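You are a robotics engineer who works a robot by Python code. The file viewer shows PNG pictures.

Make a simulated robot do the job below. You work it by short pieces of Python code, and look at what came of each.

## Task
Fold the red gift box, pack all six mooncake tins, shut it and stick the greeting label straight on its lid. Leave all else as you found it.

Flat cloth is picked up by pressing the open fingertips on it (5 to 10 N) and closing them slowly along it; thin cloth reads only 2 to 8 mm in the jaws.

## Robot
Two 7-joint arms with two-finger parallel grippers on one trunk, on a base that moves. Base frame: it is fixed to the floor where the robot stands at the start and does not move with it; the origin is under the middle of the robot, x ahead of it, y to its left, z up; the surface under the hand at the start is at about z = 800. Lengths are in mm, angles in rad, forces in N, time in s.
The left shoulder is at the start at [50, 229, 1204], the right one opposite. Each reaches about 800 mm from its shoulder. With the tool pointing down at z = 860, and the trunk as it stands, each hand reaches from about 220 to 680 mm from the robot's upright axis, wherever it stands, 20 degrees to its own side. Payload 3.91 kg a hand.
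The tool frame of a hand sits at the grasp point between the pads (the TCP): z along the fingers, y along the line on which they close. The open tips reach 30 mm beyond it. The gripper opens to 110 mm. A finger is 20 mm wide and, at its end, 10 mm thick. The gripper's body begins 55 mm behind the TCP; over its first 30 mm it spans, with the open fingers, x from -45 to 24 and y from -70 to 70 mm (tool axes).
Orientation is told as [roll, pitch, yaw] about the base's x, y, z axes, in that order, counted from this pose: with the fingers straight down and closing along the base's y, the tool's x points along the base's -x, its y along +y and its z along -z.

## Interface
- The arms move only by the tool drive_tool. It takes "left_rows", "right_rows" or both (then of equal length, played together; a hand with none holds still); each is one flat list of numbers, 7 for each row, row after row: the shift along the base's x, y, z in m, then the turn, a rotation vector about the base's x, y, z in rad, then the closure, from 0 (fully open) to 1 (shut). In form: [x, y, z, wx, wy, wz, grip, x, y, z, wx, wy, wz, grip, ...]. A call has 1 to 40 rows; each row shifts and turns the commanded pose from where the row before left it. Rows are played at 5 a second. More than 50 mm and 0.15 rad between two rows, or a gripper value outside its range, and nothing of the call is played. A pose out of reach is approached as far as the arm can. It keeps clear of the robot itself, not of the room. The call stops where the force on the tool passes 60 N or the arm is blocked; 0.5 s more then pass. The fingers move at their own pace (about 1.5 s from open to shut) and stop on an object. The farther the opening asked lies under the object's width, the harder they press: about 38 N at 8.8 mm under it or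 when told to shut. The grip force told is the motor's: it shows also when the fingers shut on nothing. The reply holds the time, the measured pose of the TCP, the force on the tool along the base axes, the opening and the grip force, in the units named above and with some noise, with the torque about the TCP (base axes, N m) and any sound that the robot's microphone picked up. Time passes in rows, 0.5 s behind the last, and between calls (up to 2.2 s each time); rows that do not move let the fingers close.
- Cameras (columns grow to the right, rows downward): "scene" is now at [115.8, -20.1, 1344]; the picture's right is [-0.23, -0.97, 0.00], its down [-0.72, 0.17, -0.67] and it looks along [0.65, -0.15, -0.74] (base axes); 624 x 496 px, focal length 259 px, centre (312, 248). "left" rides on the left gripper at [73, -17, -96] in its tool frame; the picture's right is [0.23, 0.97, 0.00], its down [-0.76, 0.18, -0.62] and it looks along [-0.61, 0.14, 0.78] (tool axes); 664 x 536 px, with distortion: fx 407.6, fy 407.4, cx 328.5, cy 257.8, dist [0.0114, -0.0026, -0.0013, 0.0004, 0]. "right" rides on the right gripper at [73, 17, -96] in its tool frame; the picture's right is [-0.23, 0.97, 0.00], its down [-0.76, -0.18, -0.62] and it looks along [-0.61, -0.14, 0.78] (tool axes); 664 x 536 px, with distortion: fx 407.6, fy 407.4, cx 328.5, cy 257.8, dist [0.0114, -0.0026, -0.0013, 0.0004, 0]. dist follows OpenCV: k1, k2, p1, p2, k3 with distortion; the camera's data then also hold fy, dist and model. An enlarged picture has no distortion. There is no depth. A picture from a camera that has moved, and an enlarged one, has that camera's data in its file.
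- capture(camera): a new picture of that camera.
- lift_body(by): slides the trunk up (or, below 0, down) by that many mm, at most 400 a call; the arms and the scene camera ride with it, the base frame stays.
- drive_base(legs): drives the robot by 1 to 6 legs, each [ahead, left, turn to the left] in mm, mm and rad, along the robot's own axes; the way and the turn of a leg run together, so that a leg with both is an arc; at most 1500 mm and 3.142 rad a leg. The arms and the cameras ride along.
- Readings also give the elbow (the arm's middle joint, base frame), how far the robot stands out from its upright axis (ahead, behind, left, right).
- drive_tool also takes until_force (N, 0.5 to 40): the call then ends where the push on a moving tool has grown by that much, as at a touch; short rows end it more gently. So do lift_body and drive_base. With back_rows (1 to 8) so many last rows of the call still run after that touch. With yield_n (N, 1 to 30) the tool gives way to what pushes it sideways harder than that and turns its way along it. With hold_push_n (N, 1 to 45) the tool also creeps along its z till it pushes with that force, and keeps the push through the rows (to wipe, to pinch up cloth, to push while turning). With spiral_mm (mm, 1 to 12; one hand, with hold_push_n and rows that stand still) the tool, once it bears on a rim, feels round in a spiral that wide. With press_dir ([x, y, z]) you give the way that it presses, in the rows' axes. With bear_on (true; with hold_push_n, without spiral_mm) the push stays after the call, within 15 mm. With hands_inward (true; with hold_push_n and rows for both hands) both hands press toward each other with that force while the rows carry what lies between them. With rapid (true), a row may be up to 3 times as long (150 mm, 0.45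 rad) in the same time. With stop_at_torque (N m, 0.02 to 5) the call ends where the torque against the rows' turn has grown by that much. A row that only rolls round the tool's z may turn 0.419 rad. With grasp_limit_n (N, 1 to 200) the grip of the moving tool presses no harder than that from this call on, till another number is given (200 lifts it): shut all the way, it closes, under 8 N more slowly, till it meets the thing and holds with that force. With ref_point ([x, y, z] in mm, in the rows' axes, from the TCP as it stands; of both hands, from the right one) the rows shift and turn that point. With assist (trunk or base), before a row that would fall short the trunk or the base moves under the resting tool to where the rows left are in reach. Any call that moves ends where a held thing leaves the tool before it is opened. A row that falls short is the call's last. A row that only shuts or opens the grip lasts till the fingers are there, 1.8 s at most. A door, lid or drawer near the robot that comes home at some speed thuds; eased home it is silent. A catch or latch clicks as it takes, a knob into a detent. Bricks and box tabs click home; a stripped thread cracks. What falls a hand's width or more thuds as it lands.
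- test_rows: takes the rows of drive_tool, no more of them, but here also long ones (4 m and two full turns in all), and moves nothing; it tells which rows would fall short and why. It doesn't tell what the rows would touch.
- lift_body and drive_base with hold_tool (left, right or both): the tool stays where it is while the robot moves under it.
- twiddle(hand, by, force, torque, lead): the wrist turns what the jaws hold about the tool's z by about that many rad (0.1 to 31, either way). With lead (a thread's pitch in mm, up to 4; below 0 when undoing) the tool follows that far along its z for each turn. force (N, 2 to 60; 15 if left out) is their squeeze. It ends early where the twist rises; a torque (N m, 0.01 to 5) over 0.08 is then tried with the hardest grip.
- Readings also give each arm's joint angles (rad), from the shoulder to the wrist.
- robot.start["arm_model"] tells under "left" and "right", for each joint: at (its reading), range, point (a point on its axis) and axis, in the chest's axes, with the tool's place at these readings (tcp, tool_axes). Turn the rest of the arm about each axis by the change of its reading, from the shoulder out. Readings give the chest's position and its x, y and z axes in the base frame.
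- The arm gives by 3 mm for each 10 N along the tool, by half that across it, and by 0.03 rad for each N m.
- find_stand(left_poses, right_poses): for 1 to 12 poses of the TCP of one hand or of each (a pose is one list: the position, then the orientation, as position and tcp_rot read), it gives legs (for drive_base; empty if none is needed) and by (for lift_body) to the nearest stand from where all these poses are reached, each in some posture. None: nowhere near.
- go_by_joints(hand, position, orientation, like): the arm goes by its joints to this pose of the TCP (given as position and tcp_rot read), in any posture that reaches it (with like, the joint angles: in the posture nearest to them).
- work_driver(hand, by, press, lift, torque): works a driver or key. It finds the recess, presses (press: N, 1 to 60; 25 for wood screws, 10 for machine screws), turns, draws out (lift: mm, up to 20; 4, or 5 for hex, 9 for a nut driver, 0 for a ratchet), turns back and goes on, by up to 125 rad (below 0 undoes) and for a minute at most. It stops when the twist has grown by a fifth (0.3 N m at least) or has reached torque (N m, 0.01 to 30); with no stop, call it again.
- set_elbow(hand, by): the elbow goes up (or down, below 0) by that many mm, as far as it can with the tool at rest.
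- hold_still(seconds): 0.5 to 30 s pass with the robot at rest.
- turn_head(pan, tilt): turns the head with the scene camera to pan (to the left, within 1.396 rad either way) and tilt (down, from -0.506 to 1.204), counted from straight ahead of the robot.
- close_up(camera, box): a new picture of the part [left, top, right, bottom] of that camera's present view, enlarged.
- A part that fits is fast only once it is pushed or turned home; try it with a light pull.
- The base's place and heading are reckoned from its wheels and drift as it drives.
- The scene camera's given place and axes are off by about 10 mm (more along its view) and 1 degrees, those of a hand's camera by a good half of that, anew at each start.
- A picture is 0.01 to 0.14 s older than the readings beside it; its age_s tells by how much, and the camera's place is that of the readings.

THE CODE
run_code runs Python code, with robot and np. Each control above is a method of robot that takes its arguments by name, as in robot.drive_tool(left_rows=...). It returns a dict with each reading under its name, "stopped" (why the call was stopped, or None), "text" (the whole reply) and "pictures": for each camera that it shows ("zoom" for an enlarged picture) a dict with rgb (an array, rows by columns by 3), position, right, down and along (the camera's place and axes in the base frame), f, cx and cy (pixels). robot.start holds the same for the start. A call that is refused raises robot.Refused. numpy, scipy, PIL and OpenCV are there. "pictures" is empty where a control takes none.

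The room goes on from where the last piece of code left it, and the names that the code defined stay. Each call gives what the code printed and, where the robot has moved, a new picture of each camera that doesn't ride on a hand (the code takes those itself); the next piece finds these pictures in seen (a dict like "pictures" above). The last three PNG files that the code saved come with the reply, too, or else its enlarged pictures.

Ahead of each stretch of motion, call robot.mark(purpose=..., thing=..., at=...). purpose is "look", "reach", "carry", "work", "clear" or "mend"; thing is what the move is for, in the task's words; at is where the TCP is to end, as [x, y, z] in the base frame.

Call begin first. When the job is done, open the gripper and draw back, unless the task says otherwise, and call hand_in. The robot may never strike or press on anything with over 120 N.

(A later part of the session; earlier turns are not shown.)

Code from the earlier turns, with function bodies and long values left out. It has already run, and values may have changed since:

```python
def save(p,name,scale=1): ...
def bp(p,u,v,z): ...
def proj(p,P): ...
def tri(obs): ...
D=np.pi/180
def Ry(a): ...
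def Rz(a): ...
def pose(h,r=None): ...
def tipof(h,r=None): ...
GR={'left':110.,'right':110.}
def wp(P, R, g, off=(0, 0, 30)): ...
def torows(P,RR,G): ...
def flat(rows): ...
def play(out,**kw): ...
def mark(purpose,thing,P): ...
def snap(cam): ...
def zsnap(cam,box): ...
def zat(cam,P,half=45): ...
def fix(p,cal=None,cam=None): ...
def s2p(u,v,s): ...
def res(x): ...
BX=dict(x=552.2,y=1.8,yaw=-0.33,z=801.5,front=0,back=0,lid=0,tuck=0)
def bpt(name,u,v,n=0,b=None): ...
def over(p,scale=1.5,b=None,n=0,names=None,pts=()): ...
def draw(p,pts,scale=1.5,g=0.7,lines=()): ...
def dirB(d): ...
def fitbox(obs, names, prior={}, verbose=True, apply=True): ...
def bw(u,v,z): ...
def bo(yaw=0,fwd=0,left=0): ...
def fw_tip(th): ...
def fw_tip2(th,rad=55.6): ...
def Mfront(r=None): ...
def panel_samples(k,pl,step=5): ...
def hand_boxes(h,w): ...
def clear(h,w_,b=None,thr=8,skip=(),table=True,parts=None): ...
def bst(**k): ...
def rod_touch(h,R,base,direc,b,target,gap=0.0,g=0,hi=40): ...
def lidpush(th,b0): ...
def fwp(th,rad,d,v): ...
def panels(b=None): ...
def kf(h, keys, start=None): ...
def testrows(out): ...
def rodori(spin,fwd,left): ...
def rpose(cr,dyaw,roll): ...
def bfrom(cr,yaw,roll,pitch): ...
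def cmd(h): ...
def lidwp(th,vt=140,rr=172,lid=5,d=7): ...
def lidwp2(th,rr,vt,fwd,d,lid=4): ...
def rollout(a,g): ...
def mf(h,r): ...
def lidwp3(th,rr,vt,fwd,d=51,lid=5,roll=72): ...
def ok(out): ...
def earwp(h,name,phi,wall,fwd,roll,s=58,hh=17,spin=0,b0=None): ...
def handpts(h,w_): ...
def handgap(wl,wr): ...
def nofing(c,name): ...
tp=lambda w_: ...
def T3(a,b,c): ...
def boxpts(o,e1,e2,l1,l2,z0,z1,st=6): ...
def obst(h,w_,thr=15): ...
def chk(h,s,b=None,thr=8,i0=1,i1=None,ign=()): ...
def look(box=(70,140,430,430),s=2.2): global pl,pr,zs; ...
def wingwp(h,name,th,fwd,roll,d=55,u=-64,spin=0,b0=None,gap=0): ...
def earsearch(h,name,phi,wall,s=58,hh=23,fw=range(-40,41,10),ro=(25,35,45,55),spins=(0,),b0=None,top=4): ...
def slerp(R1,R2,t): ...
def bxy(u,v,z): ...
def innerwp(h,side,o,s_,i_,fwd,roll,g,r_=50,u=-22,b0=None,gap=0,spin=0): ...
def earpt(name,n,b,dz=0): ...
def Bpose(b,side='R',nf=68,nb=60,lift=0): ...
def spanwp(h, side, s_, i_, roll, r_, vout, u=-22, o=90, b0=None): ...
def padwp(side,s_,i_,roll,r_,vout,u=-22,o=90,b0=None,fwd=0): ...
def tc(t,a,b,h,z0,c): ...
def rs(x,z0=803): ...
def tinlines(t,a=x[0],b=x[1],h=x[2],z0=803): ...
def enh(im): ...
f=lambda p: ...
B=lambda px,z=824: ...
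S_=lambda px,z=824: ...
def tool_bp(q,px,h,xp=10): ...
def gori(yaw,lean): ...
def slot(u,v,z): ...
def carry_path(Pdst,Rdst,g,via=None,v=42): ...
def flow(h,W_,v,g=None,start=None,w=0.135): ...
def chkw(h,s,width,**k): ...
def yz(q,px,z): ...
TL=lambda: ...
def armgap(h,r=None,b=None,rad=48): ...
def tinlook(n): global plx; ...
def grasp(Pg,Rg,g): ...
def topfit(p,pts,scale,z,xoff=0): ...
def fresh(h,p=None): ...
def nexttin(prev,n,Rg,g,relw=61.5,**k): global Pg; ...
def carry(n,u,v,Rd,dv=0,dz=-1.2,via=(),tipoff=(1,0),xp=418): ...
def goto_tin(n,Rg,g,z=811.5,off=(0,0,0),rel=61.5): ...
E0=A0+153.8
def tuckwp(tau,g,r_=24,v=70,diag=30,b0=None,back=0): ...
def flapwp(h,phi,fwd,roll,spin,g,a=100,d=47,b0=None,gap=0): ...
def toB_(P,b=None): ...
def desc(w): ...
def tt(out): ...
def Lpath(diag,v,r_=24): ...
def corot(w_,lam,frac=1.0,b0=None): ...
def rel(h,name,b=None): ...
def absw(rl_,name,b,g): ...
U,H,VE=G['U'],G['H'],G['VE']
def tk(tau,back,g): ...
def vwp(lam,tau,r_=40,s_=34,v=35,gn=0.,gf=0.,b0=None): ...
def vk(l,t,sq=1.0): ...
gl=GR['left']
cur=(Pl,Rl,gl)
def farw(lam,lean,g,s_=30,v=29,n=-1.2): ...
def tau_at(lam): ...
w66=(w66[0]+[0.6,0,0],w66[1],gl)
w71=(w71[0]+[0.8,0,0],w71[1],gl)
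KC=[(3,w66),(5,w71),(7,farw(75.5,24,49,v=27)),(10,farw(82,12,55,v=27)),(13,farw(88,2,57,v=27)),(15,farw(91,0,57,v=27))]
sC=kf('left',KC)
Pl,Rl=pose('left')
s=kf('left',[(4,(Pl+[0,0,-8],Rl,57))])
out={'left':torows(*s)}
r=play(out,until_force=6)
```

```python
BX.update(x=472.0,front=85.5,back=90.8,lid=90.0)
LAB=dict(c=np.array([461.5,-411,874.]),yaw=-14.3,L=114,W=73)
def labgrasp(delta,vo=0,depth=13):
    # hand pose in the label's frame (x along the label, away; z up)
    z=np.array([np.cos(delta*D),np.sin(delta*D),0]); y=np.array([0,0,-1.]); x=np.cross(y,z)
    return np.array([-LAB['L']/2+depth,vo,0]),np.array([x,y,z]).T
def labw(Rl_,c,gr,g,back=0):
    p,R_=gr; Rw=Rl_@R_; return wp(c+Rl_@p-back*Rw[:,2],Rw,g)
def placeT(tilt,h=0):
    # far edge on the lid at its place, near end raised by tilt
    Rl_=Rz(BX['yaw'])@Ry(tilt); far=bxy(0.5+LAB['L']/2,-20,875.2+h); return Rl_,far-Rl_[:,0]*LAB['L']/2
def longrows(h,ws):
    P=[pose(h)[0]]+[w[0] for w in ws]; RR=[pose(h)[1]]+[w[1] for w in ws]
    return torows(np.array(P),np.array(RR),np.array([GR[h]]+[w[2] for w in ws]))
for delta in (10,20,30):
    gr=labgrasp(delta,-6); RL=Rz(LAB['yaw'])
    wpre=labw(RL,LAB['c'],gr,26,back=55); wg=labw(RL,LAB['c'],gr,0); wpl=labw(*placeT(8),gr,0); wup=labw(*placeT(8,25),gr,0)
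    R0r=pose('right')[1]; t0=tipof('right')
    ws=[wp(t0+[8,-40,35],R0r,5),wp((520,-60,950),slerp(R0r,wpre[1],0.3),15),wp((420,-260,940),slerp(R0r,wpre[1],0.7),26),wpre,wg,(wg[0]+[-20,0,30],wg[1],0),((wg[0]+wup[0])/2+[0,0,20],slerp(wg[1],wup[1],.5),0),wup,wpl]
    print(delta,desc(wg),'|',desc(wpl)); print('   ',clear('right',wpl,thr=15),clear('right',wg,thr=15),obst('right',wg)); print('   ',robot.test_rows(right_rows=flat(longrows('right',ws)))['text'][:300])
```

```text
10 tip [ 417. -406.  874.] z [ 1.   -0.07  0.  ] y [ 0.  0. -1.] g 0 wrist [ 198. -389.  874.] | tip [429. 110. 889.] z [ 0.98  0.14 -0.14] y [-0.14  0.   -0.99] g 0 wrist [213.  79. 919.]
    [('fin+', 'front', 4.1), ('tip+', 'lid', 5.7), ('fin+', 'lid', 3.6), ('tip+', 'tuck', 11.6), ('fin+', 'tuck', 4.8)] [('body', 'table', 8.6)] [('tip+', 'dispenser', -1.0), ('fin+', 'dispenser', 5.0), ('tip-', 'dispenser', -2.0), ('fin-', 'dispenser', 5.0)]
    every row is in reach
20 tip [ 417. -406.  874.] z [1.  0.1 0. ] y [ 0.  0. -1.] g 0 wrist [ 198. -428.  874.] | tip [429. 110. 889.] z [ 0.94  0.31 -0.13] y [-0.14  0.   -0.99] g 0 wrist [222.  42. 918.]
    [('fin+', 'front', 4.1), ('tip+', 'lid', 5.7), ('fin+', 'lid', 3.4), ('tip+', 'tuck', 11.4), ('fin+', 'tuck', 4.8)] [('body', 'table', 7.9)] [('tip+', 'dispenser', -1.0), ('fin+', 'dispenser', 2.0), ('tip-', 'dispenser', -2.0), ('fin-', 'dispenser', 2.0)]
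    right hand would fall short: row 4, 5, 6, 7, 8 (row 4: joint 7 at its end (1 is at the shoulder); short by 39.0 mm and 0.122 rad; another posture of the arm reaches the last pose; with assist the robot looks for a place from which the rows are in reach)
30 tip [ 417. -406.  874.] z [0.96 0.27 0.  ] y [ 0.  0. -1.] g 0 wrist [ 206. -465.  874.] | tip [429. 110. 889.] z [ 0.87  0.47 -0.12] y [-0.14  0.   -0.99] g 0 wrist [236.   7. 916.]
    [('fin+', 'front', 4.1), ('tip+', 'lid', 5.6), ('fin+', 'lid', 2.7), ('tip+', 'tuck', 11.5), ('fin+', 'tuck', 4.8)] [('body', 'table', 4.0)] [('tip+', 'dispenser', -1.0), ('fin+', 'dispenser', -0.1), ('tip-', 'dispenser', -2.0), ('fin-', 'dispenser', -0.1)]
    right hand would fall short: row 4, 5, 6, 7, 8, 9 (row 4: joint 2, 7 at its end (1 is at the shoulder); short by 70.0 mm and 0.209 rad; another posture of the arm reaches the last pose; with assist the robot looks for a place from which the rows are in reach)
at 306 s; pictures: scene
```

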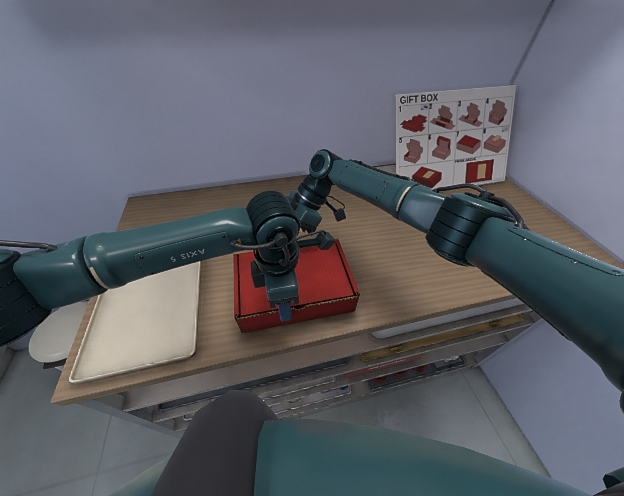

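```python
for delta in (0,5):
    gr=labgrasp(delta,0); RL=Rz(LAB['yaw'])
    wpre=labw(RL,LAB['c'],gr,26,back=55); wg=labw(RL,LAB['c'],gr,0); wpl=labw(*placeT(7),gr,0); wup=labw(*placeT(7,25),gr,0)
    keysR=[(2,wp(t0+[9,-14,16],R0r,3)),(5,wp((560,40,925),slerp(R0r,wpre[1],0.14),10)),(9,wp((500,-110,945),slerp(R0r,wpre[1],0.42),18)),(13,wp((415,-265,930),slerp(R0r,wpre[1],0.72),26)),(17,wp((362,-375,890),slerp(R0r,wpre[1],0.97),26)),(19,wpre)]
    sR=kf('right',keysR); rr=torows(*sR); chk('right',sR,thr=10,i0=2); testrows({'right':rr})
    ws=[wpre,wg,(wg[0]+[-20,0,30],wg[1],0),((wg[0]+wup[0])/2+[0,0,20],slerp(wg[1],wup[1],.5),0),wup,wpl,(wpl[0]-60*wpl[1][:,2],wpl[1],20)]
    more=torows(np.array([w[0] for w in ws]),np.array([w[1] for w in ws]),np.array([w[2] for w in ws]))
    print(delta,desc(wpre),robot.test_rows(right_rows=flat(rr+more))['text'][:300])
Rh=Rz(BX['yaw'])@rodori(90,0,-28); Rl=pose('left')[1]; tl=tipof('left')
keysL=[(3,wp(tl+[0,2,22],Rl,52)),(7,wp((425,170,925),slerp(Rl,Rh,0.3),30)),(13,wp((485,170,945),slerp(Rl,Rh,0.85),0)),(16,wp((500,165,945),Rh,0)),(19,wp((500,165,945),Rh,0))]
sL=kf('left',keysL); chk('left',sL,thr=10,i0=3); testrows({'left':torows(*sL),'right':rr})
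print([handgap((sL[0][i],sL[1][i],sL[2][i]),(sR[0][i],sR[1][i],sR[2][i])) for i in range(0,12)])
```

```text
right 2 [('tip+', 'back', 7.5), ('tip+', 'lid', 7.5)]
right 19 rows; max step 46.9 0.145
every row is in reach
0 tip [ 366. -387.  874.] z [ 0.97 -0.25  0.  ] y [ 0.  0. -1.] g 26 wrist [ 152. -332.  874.] every row is in reach
   right 2 [('tip+', 'back', 7.5), ('tip+', 'lid', 7.5)]
right 19 rows; max step 47.2 0.143
every row is in reach
5 tip [ 365. -391.  874.] z [ 0.99 -0.16  0.  ] y [ 0.  0. -1.] g 26 wrist [ 147. -356.  874.] every row is in reach
left 19 rows; max step 12.3 0.045
right 19 rows; max step 47.2 0.143
every row is in reach
[44.0, 52.0, 60.0, 69.0, 63.0, 73.0, 92.0, 117.0, 155.0, 196.0, 240.0, 287.0]
at 306 s; pictures: scene
```

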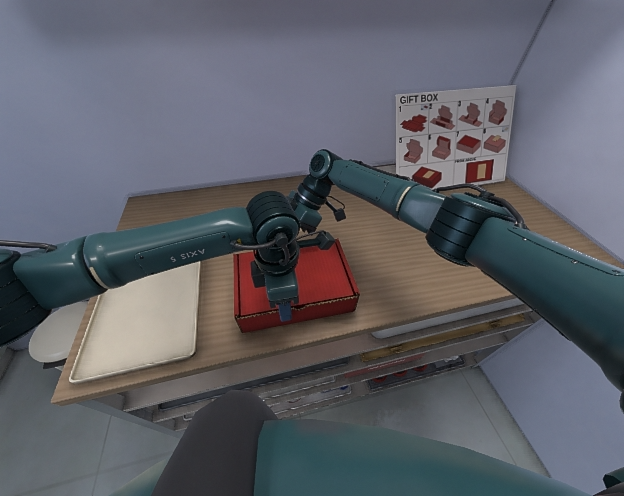

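```python
gr=labgrasp(0,0); wpre=labw(RL,LAB['c'],gr,26,back=50)
keysR=[(2,wp(t0+[9,-14,16],R0r,3)),(5,wp((560,40,925),slerp(R0r,wpre[1],0.14),10)),(9,wp((500,-110,945),slerp(R0r,wpre[1],0.42),18)),(13,wp((415,-262,930),slerp(R0r,wpre[1],0.72),26)),(17,wp((364,-368,890),slerp(R0r,wpre[1],0.97),26)),(20,wpre)]
sR=kf('right',keysR); chk('right',sR,thr=10,i0=3)
keysL[-1]=(20,keysL[-1][1]); sL=kf('left',keysL)
out={'left':torows(*sL),'right':torows(*sR)}; testrows(out); assert ok(out)
mark('reach','greeting label',sR[0][-1])
r=play(out); print(fresh('left'),fresh('right'))
look((205,190,385,350),2.4)
zlab=zsnap('scene',[455,200,555,285]); save(zlab,'c.png',2)
```

```text
left 20 rows; max step 12.3 0.045
right 20 rows; max step 46.4 0.145
every row is in reach
t 311.2 stopped: None trunk [-428.0, 75.0] []
  left tip [499.2 164.  943.7] rpy [ 0.3 27.8 88.2] F [-0.5 -0.5 -0.1] M [ 0.02 -0.    0.03] w 0.0 gf 29.4
  right tip [ 371.4 -389.7  873.2] rpy [-90.1   0.2  75.8] F [-0.4 -0.3  0.4] M [0.   0.02 0.03] w 26.0 gf 0.1
[-1.   0.1  0.6] [-0.2  0.4  1.1]
at 311 s; pictures: scene, a.png, b.png, c.png
```

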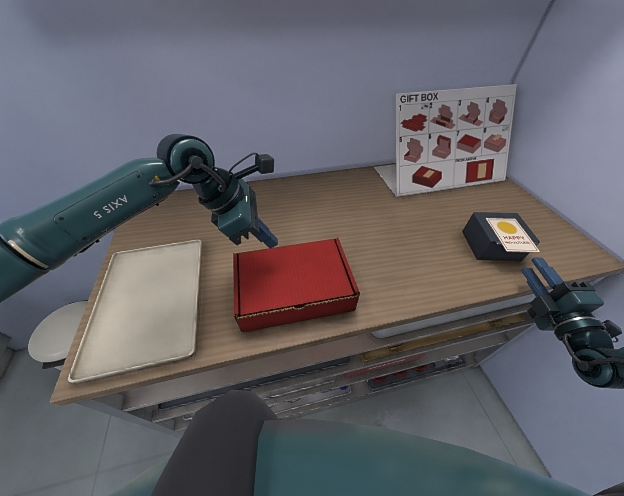

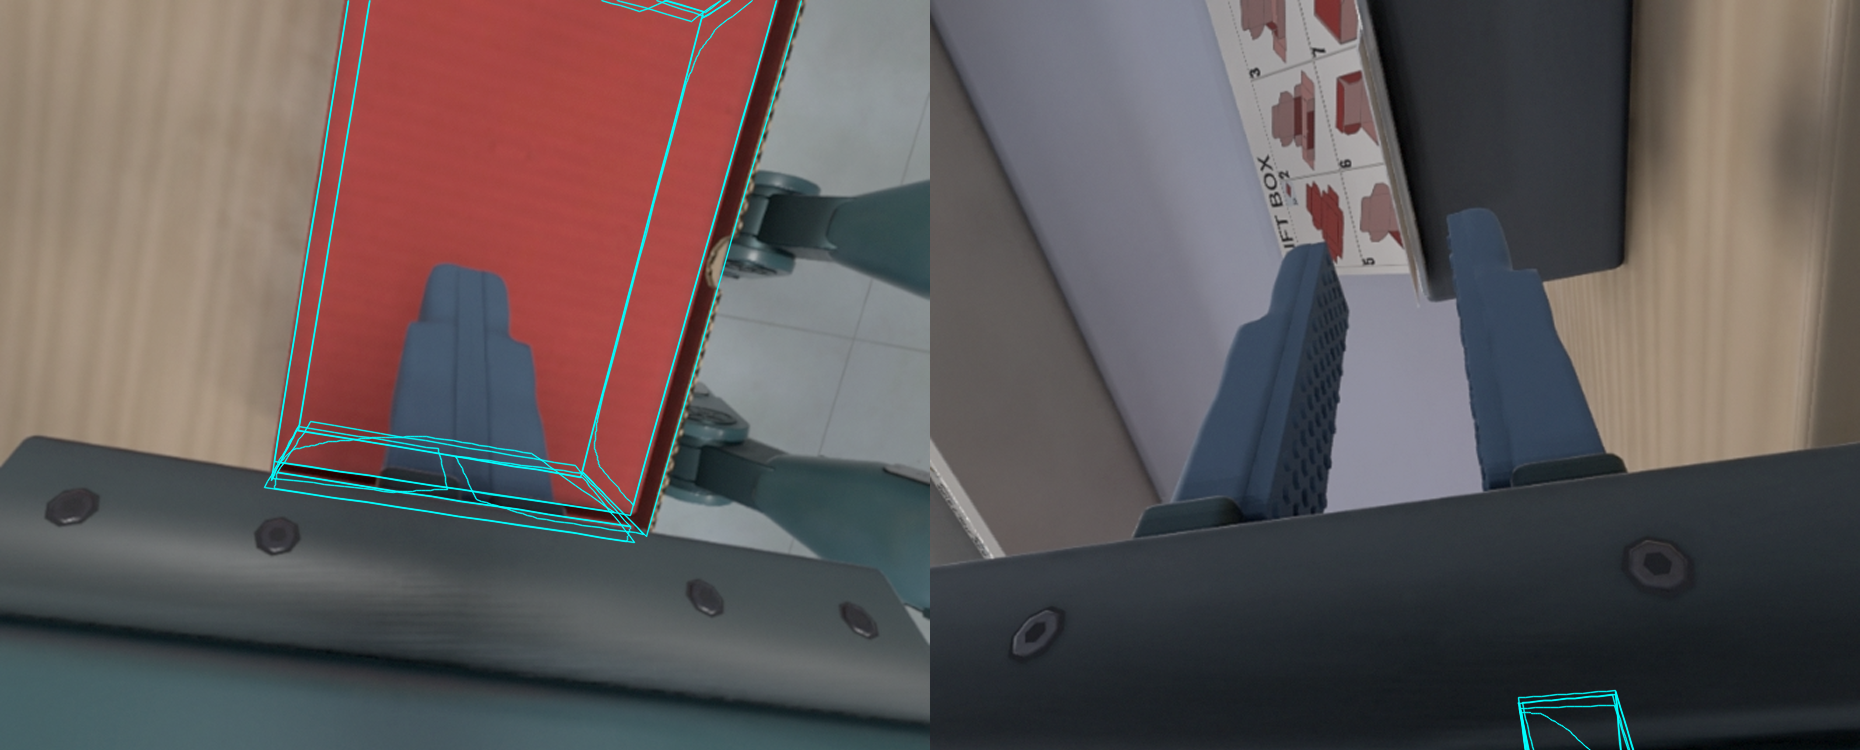

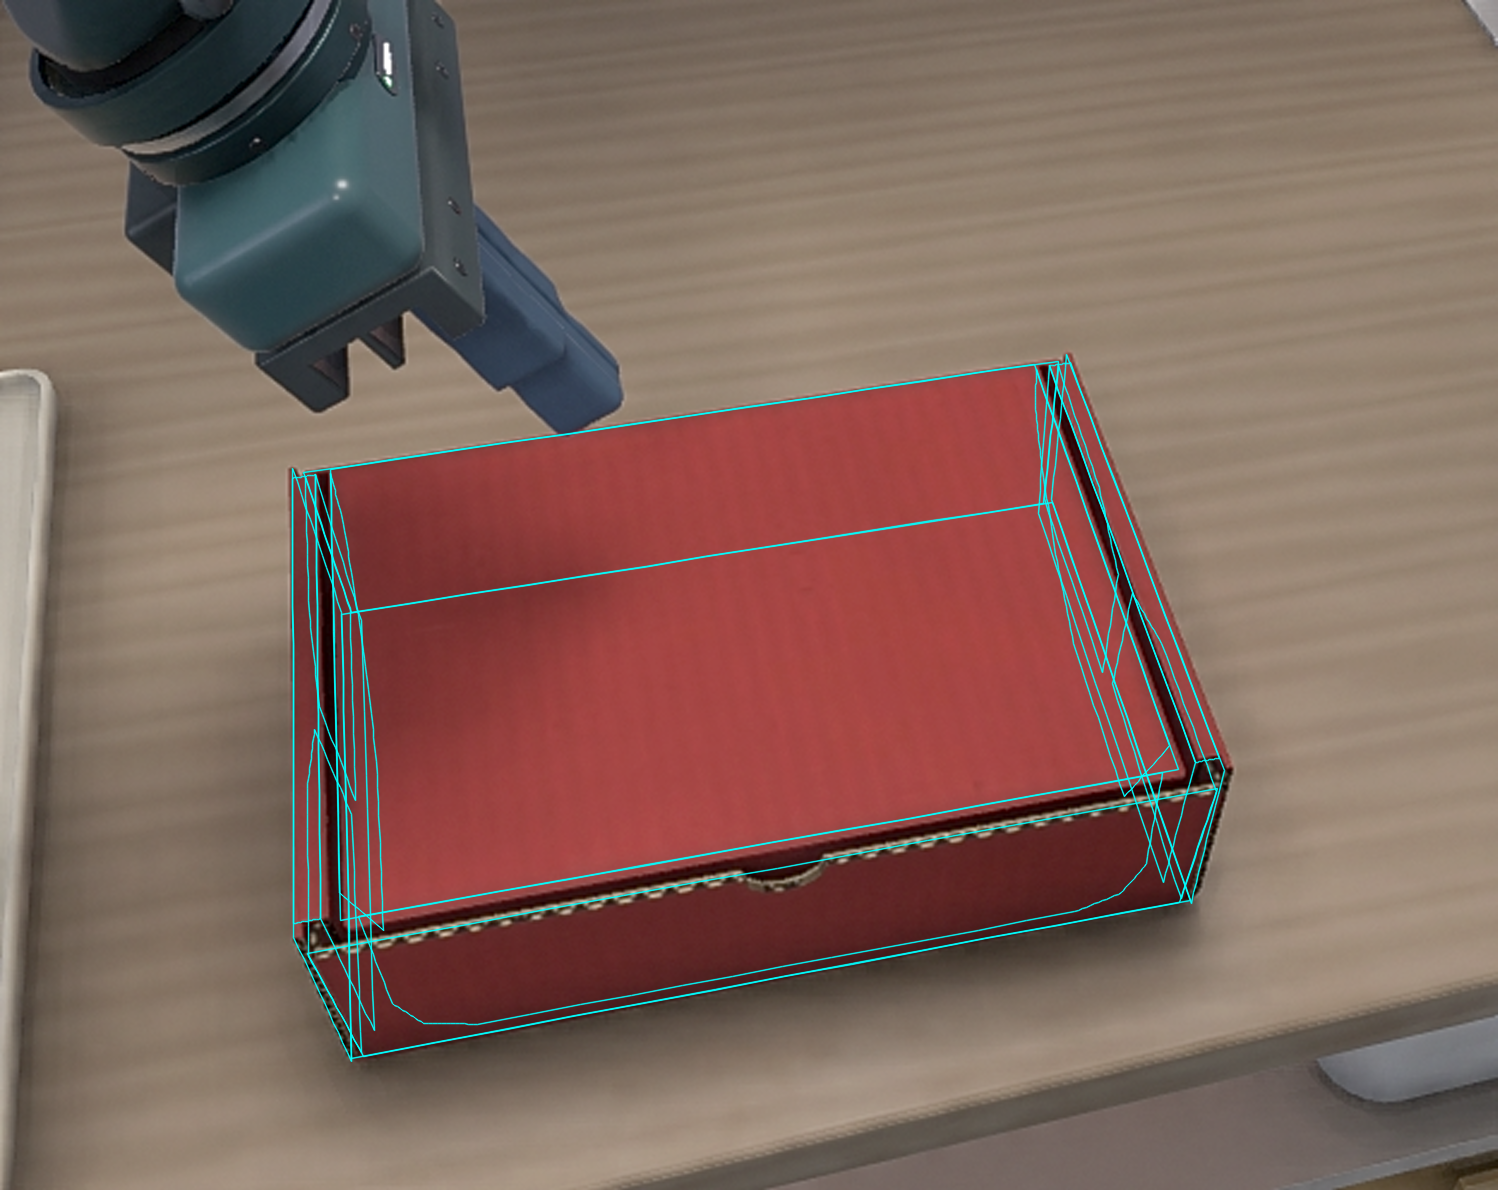

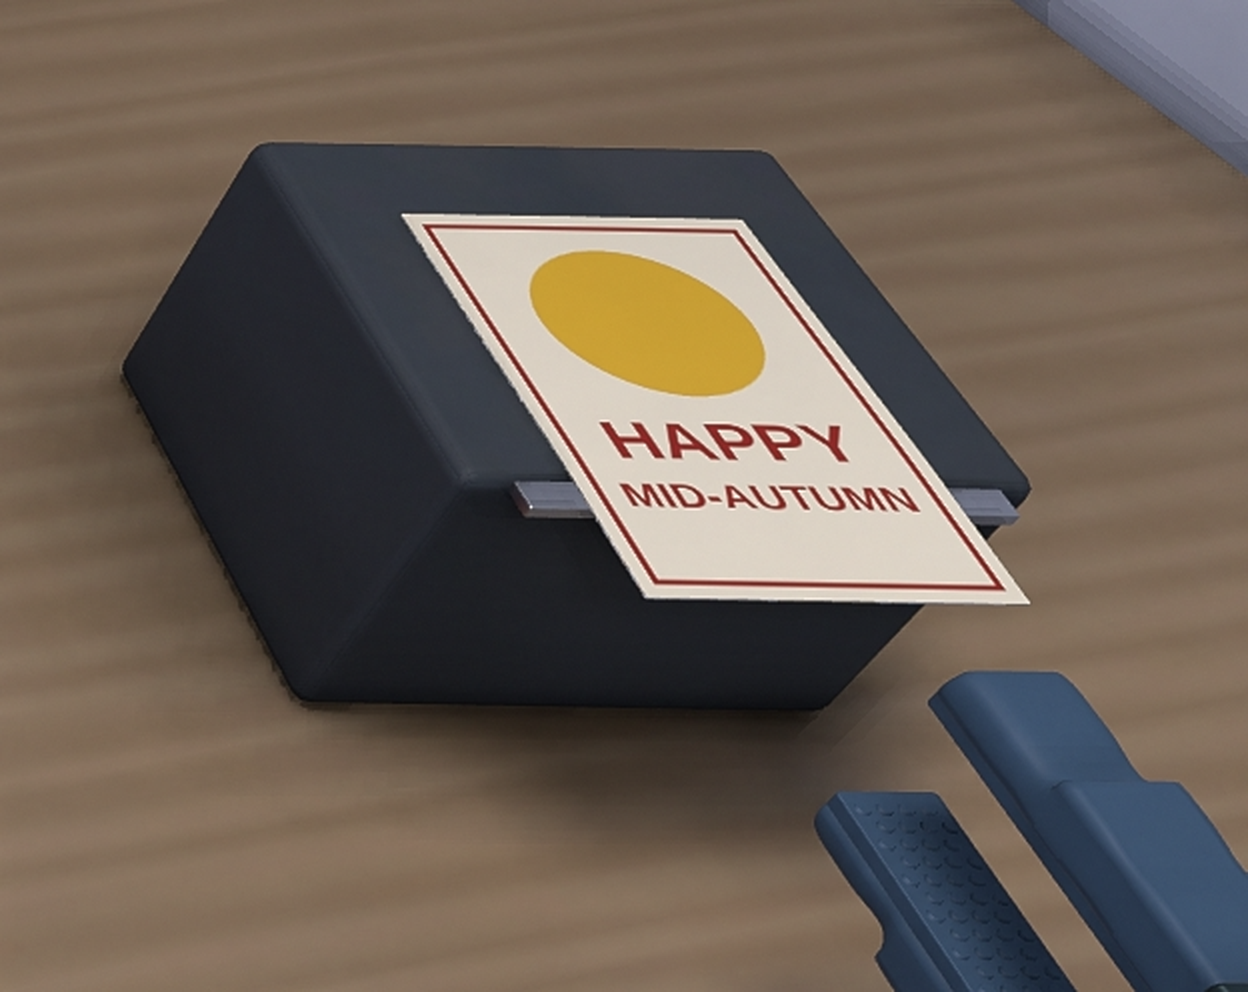

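```python
zr=zsnap('right',[230,0,450,240]); save((255*(zr['rgb']/255.)**0.7).astype(np.uint8),'a.png',2); print(zr['rgb'].shape)
```

```text
(536, 664, 3)
at 311 s; pictures: a.png
```

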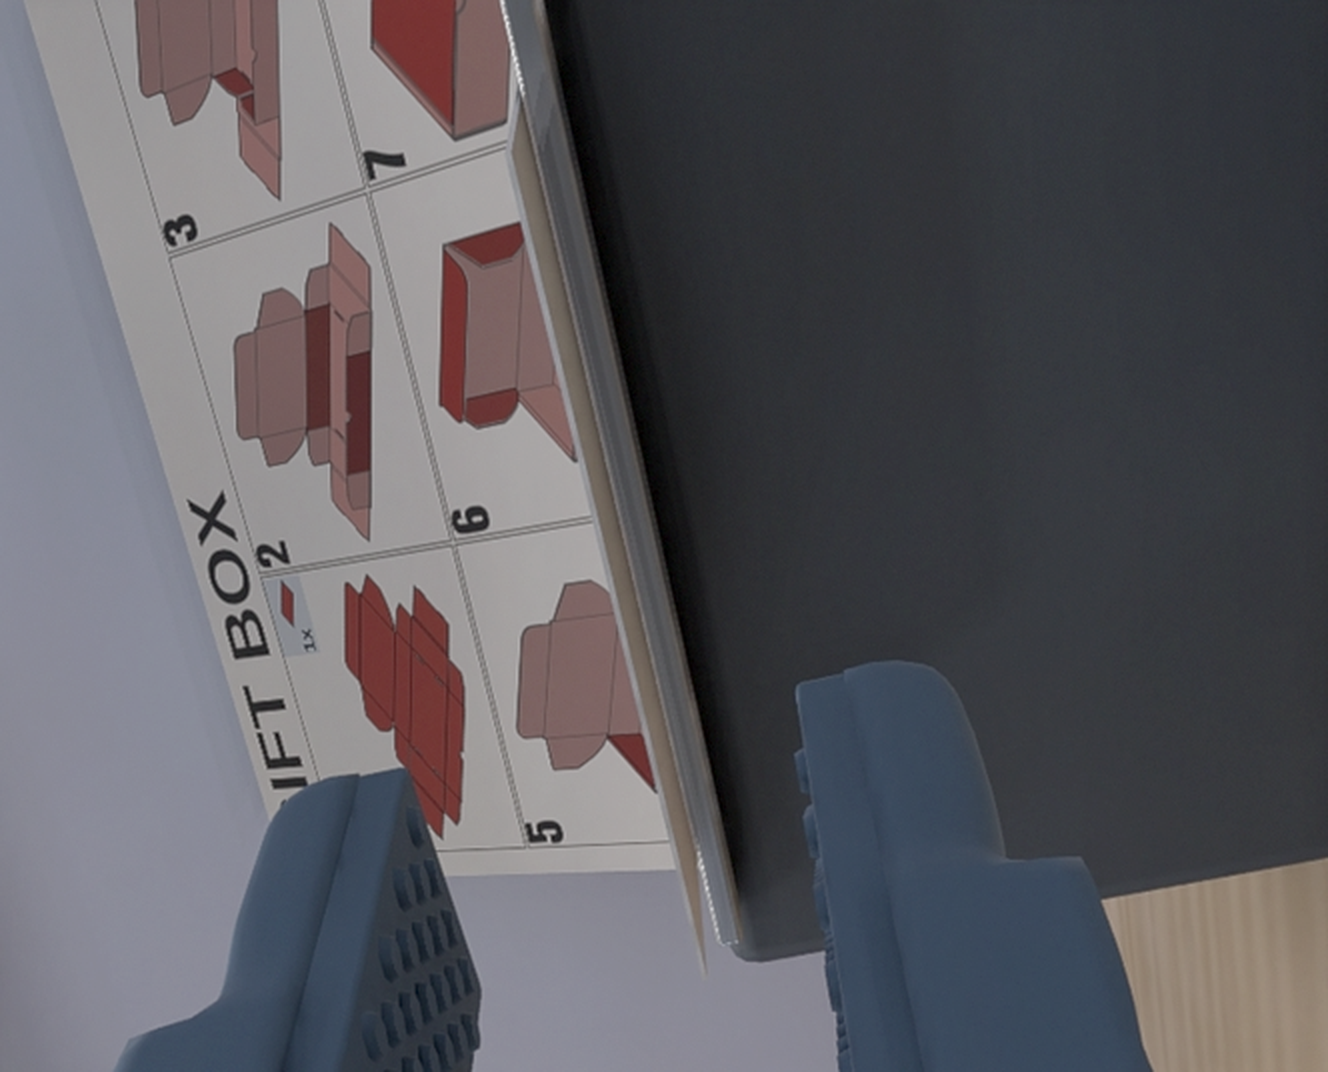

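```python
qs,qr=fix(zlab),fix(zr)
NL=tri([(qs,*s2p(644,597,2)),(qr,*s2p(706,975,2))]); NR=tri([(qs,*s2p(1031,603,2)),(qr,*s2p(509,147,2))]); BL=tri([(qs,*s2p(526,512,2)),(qr,*s2p(722,942,2))])
print(NL,NR,BL)
zl_=(NL[0][2]+NR[0][2])/2
C4=np.array([bp(qs,*s2p(*p,2),zl_) for p in((644,597),(1031,603),(743,220),(402,213))]); print(C4.round(1))
ax=(C4[3]+C4[2]-C4[0]-C4[1])/2; ay=(C4[0]+C4[3]-C4[1]-C4[2])/2; print(np.linalg.norm(ax),np.linalg.norm(ay),np.arctan2(ax[1],ax[0])/D,np.arctan2(ay[1],ay[0])/D-90)
d=NL[0]-NR[0]; print(np.linalg.norm(d),np.arctan2(d[1],d[0])/D-90, (BL[0]-NL[0])@ax/np.linalg.norm(ax))
# check of the scene calibration here: project the fingertip corners
P_,R_=pose('right')
for pt in([-10,-13,30],[10,-13,30],[-10,13,30],[10,13,30],[-10,-23,30],[10,-23,30]): print(pt,(proj(qs,P_+R_@pt)*2+.5).round(),(proj(qr,P_+R_@pt)*2+.5).round())
```

```text
(array([ 417.852, -359.854,  873.35 ]), [array([ 5.4, -4.4]), array([10.8,  5.6])]) (array([ 398.134, -433.443,  873.228]), [array([ 7.5, -3.3]), array([15.4,  8.9])]) (array([ 443.87 , -354.677,  872.727]), [array([ 6.2, -5.3]), array([11.4,  5.9])])
[[ 416.4 -356.2  873.3]
 [ 397.3 -429.1  873.3]
 [ 506.7 -458.1  873.3]
 [ 526.3 -386.1  873.3]]
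113.52228396233453 74.99048856084593 -15.039067949186027 -14.944777469365661
76.18530401689989 -15.000301696462259 23.783572874847447
[-10, -13, 30] [960. 693.] [490. 967.]
[10, -13, 30] [1069.  694.] [413. 728.]
[-10, 13, 30] [874. 780.] [829. 901.]
[10, 13, 30] [979. 781.] [782. 648.]
[-10, -23, 30] [994. 659.] [365. 991.]
[10, -23, 30] [1105.  660.] [277. 758.]
at 311 s; pictures: none, as the robot has not moved
```

```python
o=np.array([38,-9])
NL=tri([(qs,*s2p(*(o+(644,597)),2)),(qr,*s2p(706,975,2))]); NR=tri([(qs,*s2p(*(o+(1031,603)),2)),(qr,*s2p(509,147,2))]); BL=tri([(qs,*s2p(*(o+(526,512)),2)),(qr,*s2p(722,942,2))])
print(NL,NR,BL)
C4=np.array([bp(qs,*s2p(*(o+p),2),873.3) for p in((644,597),(1031,603),(743,220),(402,213))]); print(C4.round(1))
ax=(C4[3]+C4[2]-C4[0]-C4[1])/2; ay=(C4[0]+C4[3]-C4[1]-C4[2])/2; print(np.linalg.norm(ax),np.linalg.norm(ay),np.arctan2(ax[1],ax[0])/D,np.arctan2(ay[1],ay[0])/D-90)
d=NL[0]-NR[0]; print(np.linalg.norm(d),np.arctan2(d[1],d[0])/D-90, (BL[0]-NL[0])@ax/np.linalg.norm(ax))
```

```text
(array([ 415.276, -362.434,  875.234]), [array([-0.6,  0.5]), array([-1.2, -0.6])]) (array([ 396.311, -435.101,  875.274]), [array([-0.8,  0.4]), array([-1.7, -1. ])]) (array([ 441.043, -357.339,  874.686]), [array([ 0.3, -0.3]), array([0.6, 0.3])])
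[[ 416.7 -365.2  873.3]
 [ 397.5 -438.3  873.3]
 [ 507.3 -468.5  873.3]
 [ 526.9 -396.3  873.3]]
114.20073864250008 75.18199844759478 -15.599948159428576 -14.949498867458772
75.10122925003192 -14.627005500060207 23.446922858056517
at 311 s; pictures: none, as the robot has not moved
```

```python
LAB.update(yaw=-15.0,L=114,W=75); RL=Rz(LAB['yaw']); LAB['c']=np.array([405.8,-398.8,875.0])+RL[:,0]*57
gr=labgrasp(0,0,depth=16); wg=labw(RL,LAB['c'],gr,14); print(desc(wg))
s=kf('right',[(2,labw(RL,LAB['c'],gr,20,back=18)),(4,wg),(5,(wg[0],wg[1],8)),(6,(wg[0],wg[1],0)),(8,(wg[0],wg[1],0))]); out={'right':torows(*s)}; assert ok(out)
mark('reach','greeting label',s[0][-1])
r=play(out); print(fresh('right'))
zlab2=zsnap('scene',[455,200,555,285]); save(zlab2,'b.png',2); pr=snap('right'); save(pr,'a.png',2)
```

```text
tip [ 421. -403.  875.] z [ 0.97 -0.26  0.  ] y [ 0.  0. -1.] g 14 wrist [ 209. -346.  875.]
t 313.2 stopped: None trunk [-426.0, 77.0] ['left_mean force: [0.24, -0.02, 0.25]', 'right_mean force: [0.28, -0.28, 1.28]']
  left tip [499.1 164.  943.7] rpy [ 0.3 27.8 88.2] F [-0.5  0.9  0. ] M [-0.01 -0.01  0.  ] w 0.0 gf 29.3
  right tip [ 420.9 -402.6  874.3] rpy [-90.4  -0.1  75.1] F [-0.   0.1  2.3] M [-0.09 -0.09  0.  ] w 0.0 gf 37.7
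[ 0.3 -2.1  1.9]
at 313 s; pictures: scene, b.png, a.png
```

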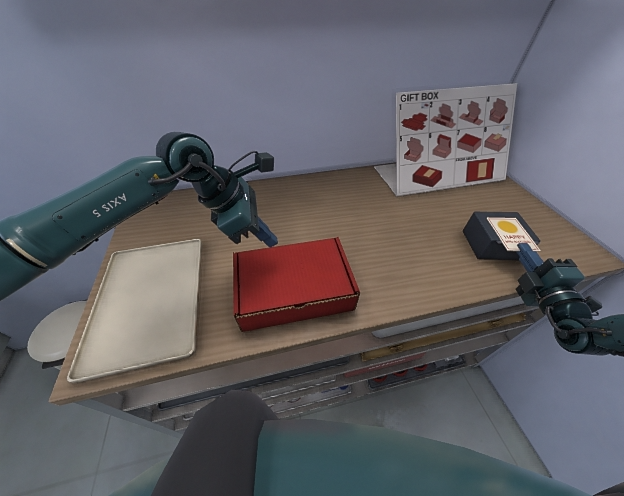

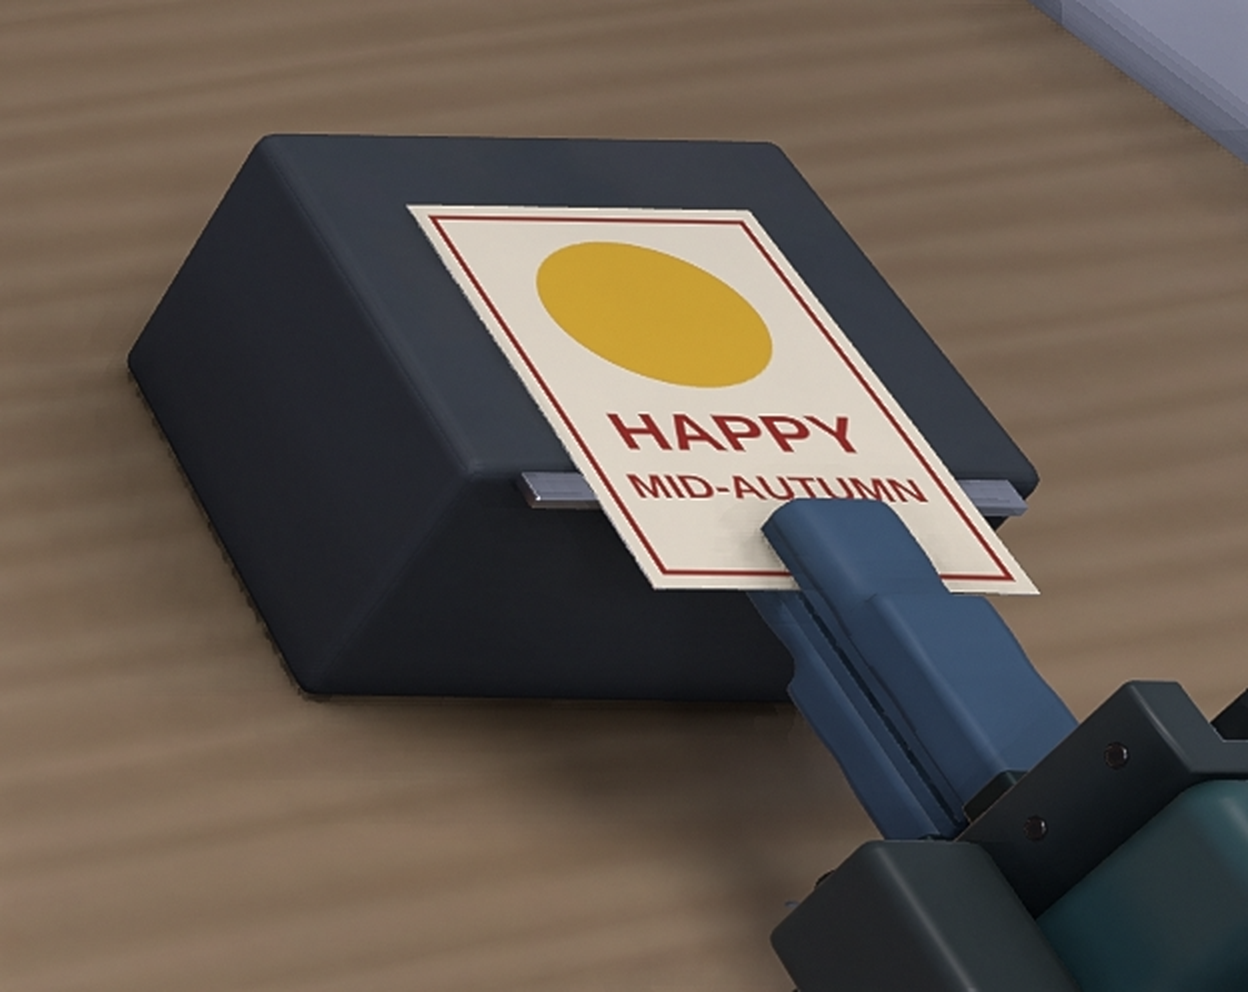

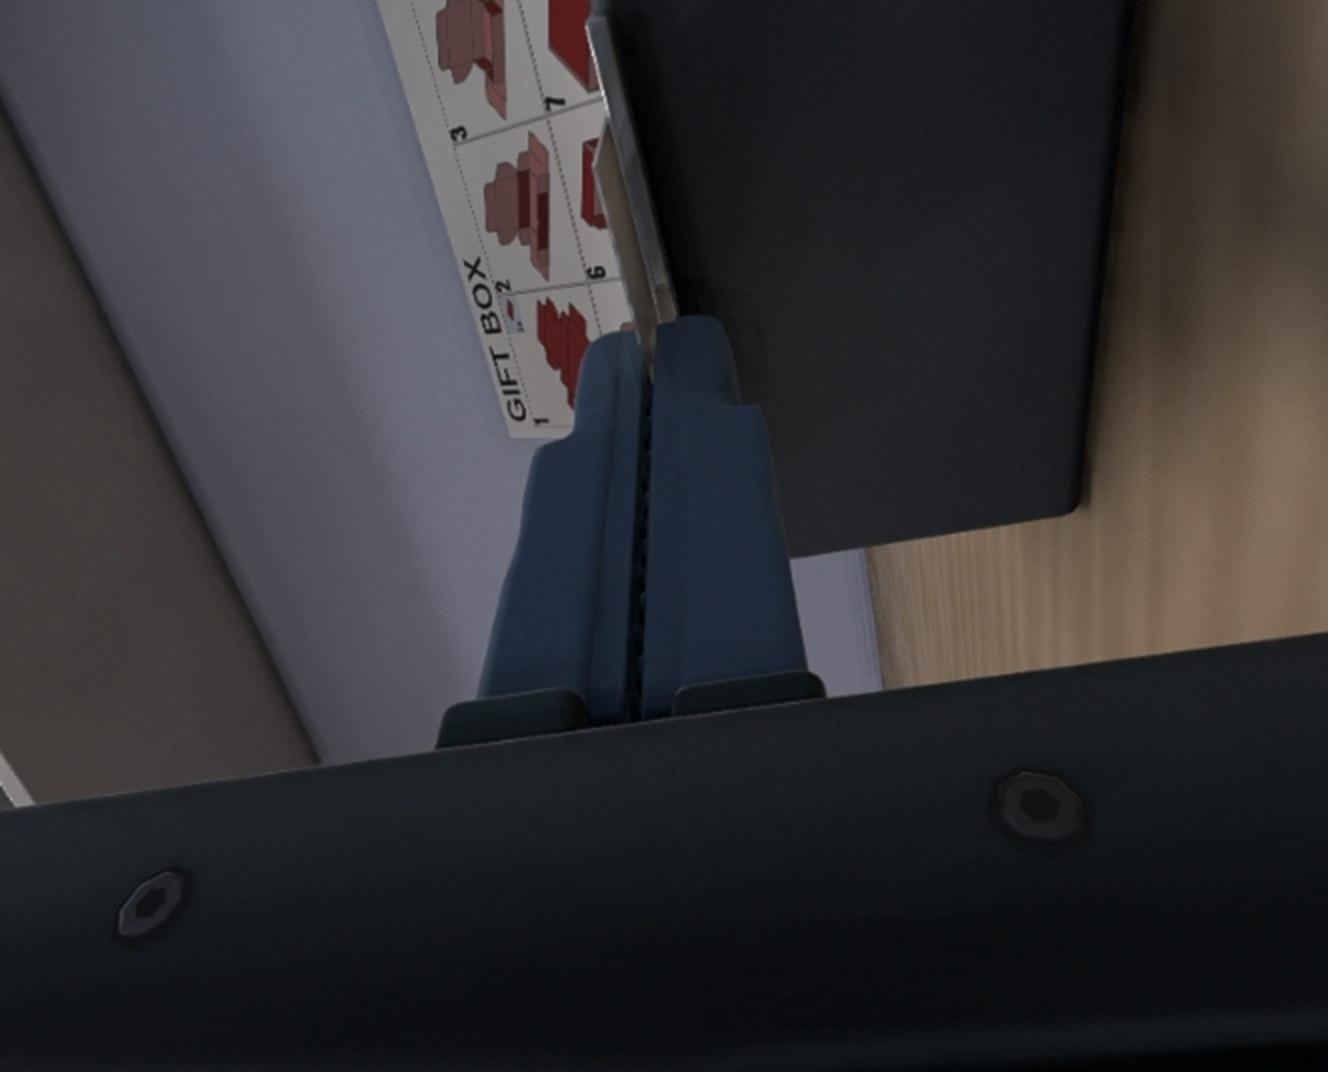

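```python
Pr,Rr=pose('right'); ex=RL[:,0]
s=kf('right',[(2,(Pr-ex*6+[0,0,5],Rr,0)),(6,(Pr-ex*14+[0,0,22],Rr,0))]); out={'right':torows(*s)}
mark('carry','greeting label',s[0][-1])
r=play(out,until_force=15); print(fresh('right'))
zlab2=zsnap('scene',[455,200,555,285]); save(zlab2,'b.png',2); pr=snap('right'); save(pr,'a.png',2)
```

```text
t 314.8 stopped: None trunk [-426.0, 77.0] []
  left tip [499.1 163.9 943.8] rpy [ 0.3 27.8 88.2] F [ 0.1  0.1 -0.1] M [ 0.02 -0.03 -0.02] w 0.0 gf 29.5
  right tip [ 406.1 -399.9  896.7] rpy [-90.1  -0.2  75. ] F [-0.4  0.9  0.2] M [-0.02 -0.01 -0.03] w 0.0 gf 37.6
[1.6 0.6 0. ]
at 315 s; pictures: scene, b.png, a.png
```

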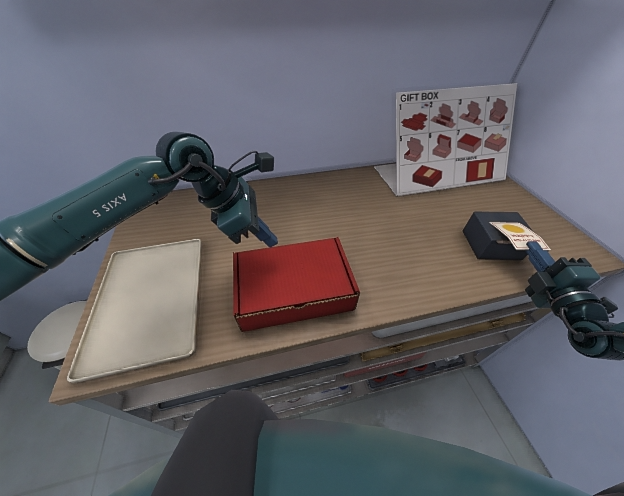

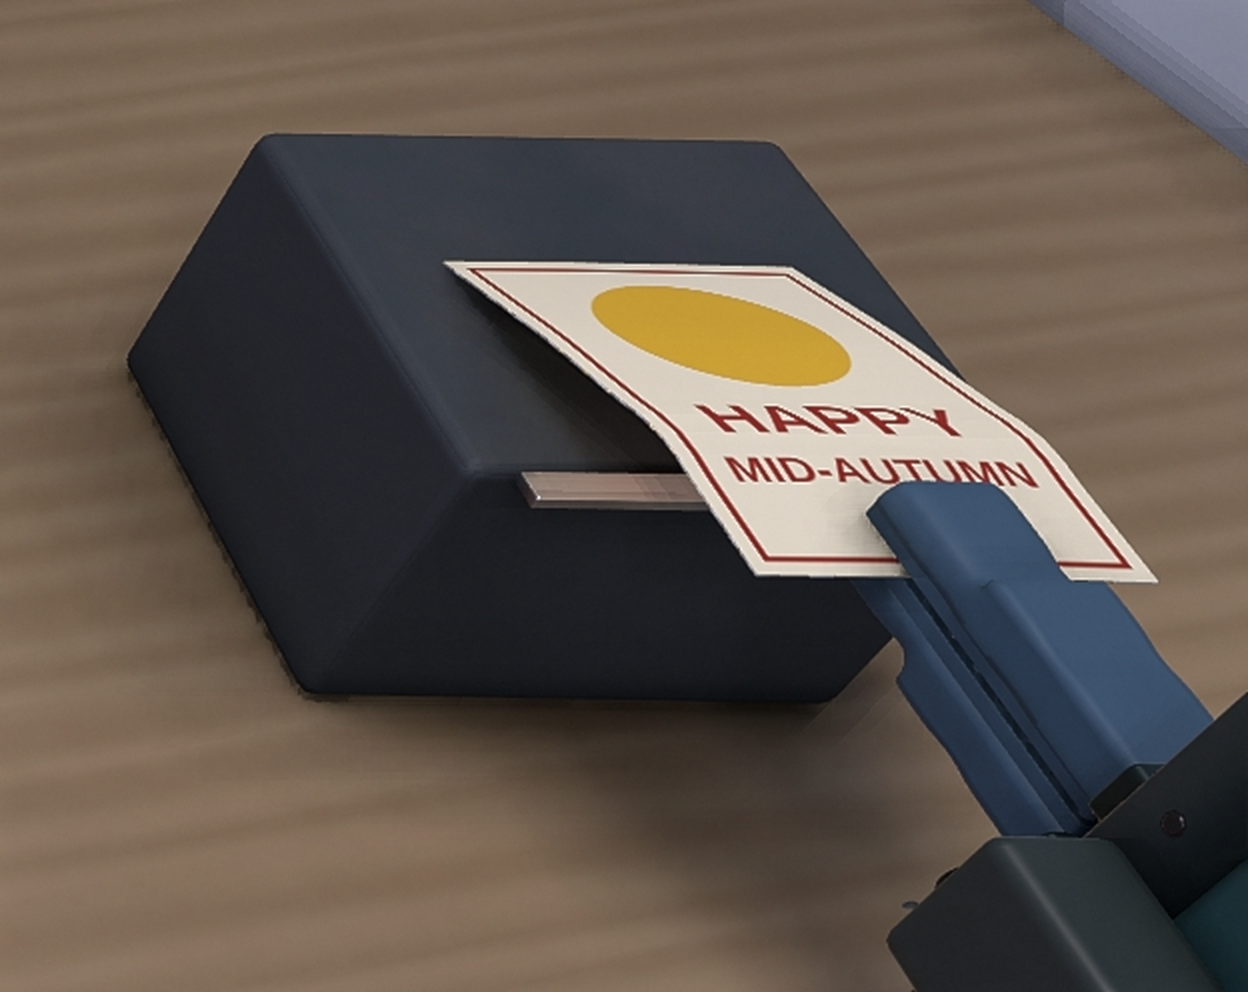

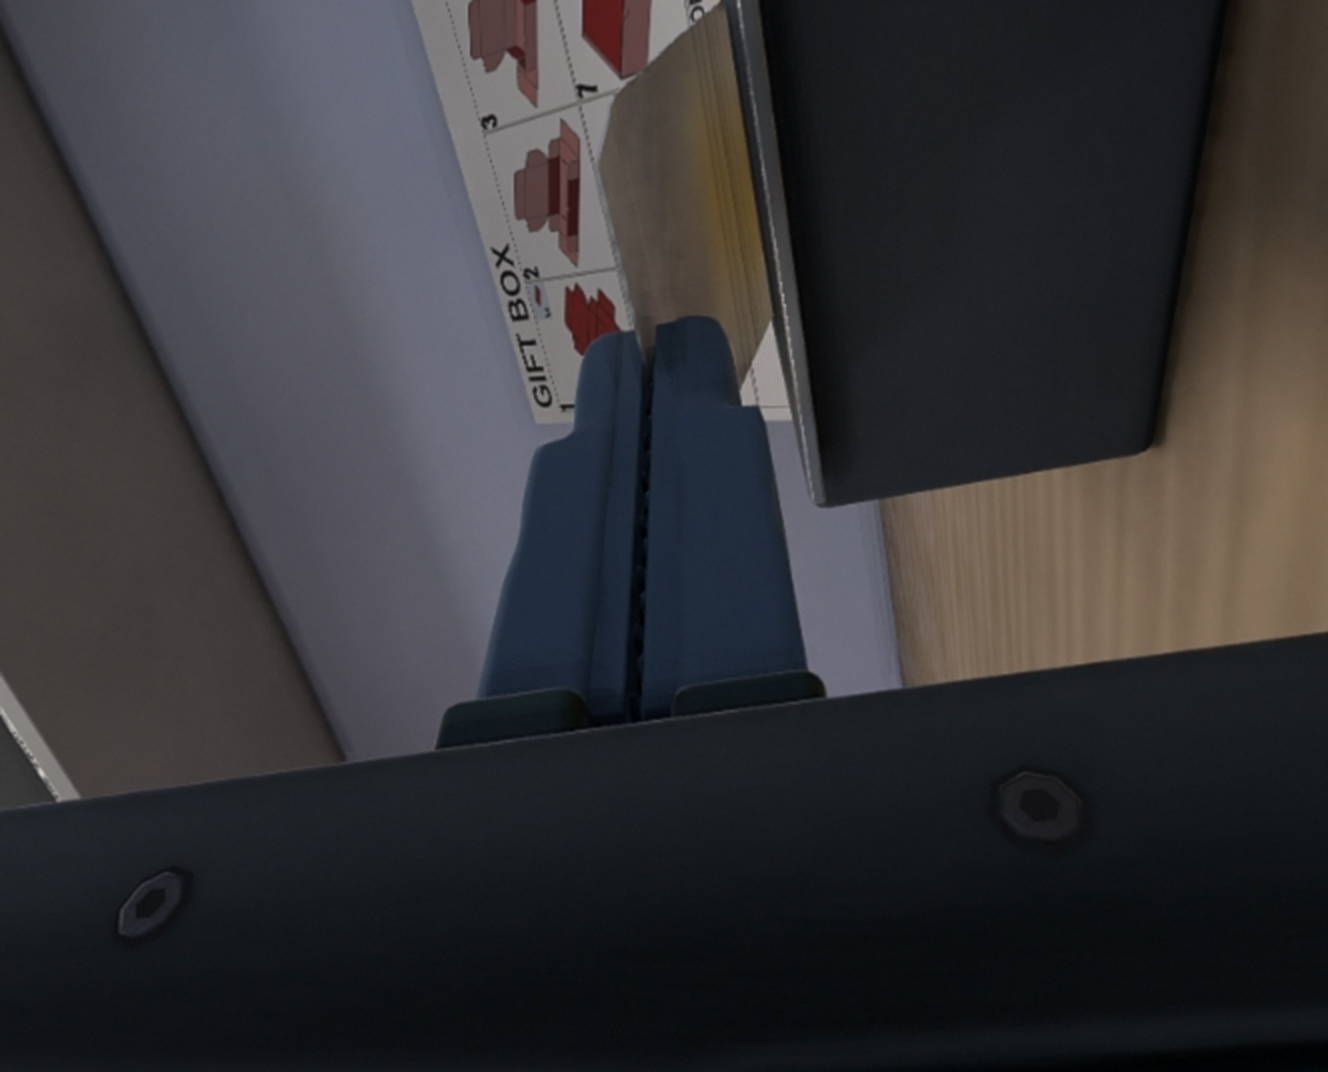

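```python
Pr,Rr=pose('right'); t0=tipof('right'); Rt_=Rz(BX['yaw']-LAB['yaw'])@Rr
s=kf('right',[(2,wp(t0+[-3,6,30],Rr,0)),(6,wp((412,-290,945),slerp(Rr,Rt_,0.35),0)),(11,wp((428,-100,940),slerp(Rr,Rt_,0.92),0)),(14,wp((430,-50,935),Rt_,0))]); out={'right':torows(*s)}; testrows(out); assert ok(out)
mark('carry','greeting label',s[0][-1])
r=play(out); print(fresh('right'))
zlab2=zat('scene',tipof('right')+[40,0,-10],45); save(zlab2,'b.png',2); pr=snap('right'); save(pr,'a.png',2)
```

```text
right 14 rows; max step 42.8 0.026
every row is in reach
t 318.0 stopped: None trunk [-426.0, 77.0] []
  left tip [499.3 163.9 943.8] rpy [ 0.3 27.8 88.2] F [-0.5  0.5 -0.2] M [ 0.01  0.01 -0.02] w 0.0 gf 29.3
  right tip [431.  -48.6 936.2] rpy [-89.8   0.1  88. ] F [0.1 0.1 0.8] M [ 0.01 -0.02  0.01] w 0.0 gf 37.8
[ 0.3 -0.4 -0.2]
at 318 s; pictures: scene, b.png, a.png
```

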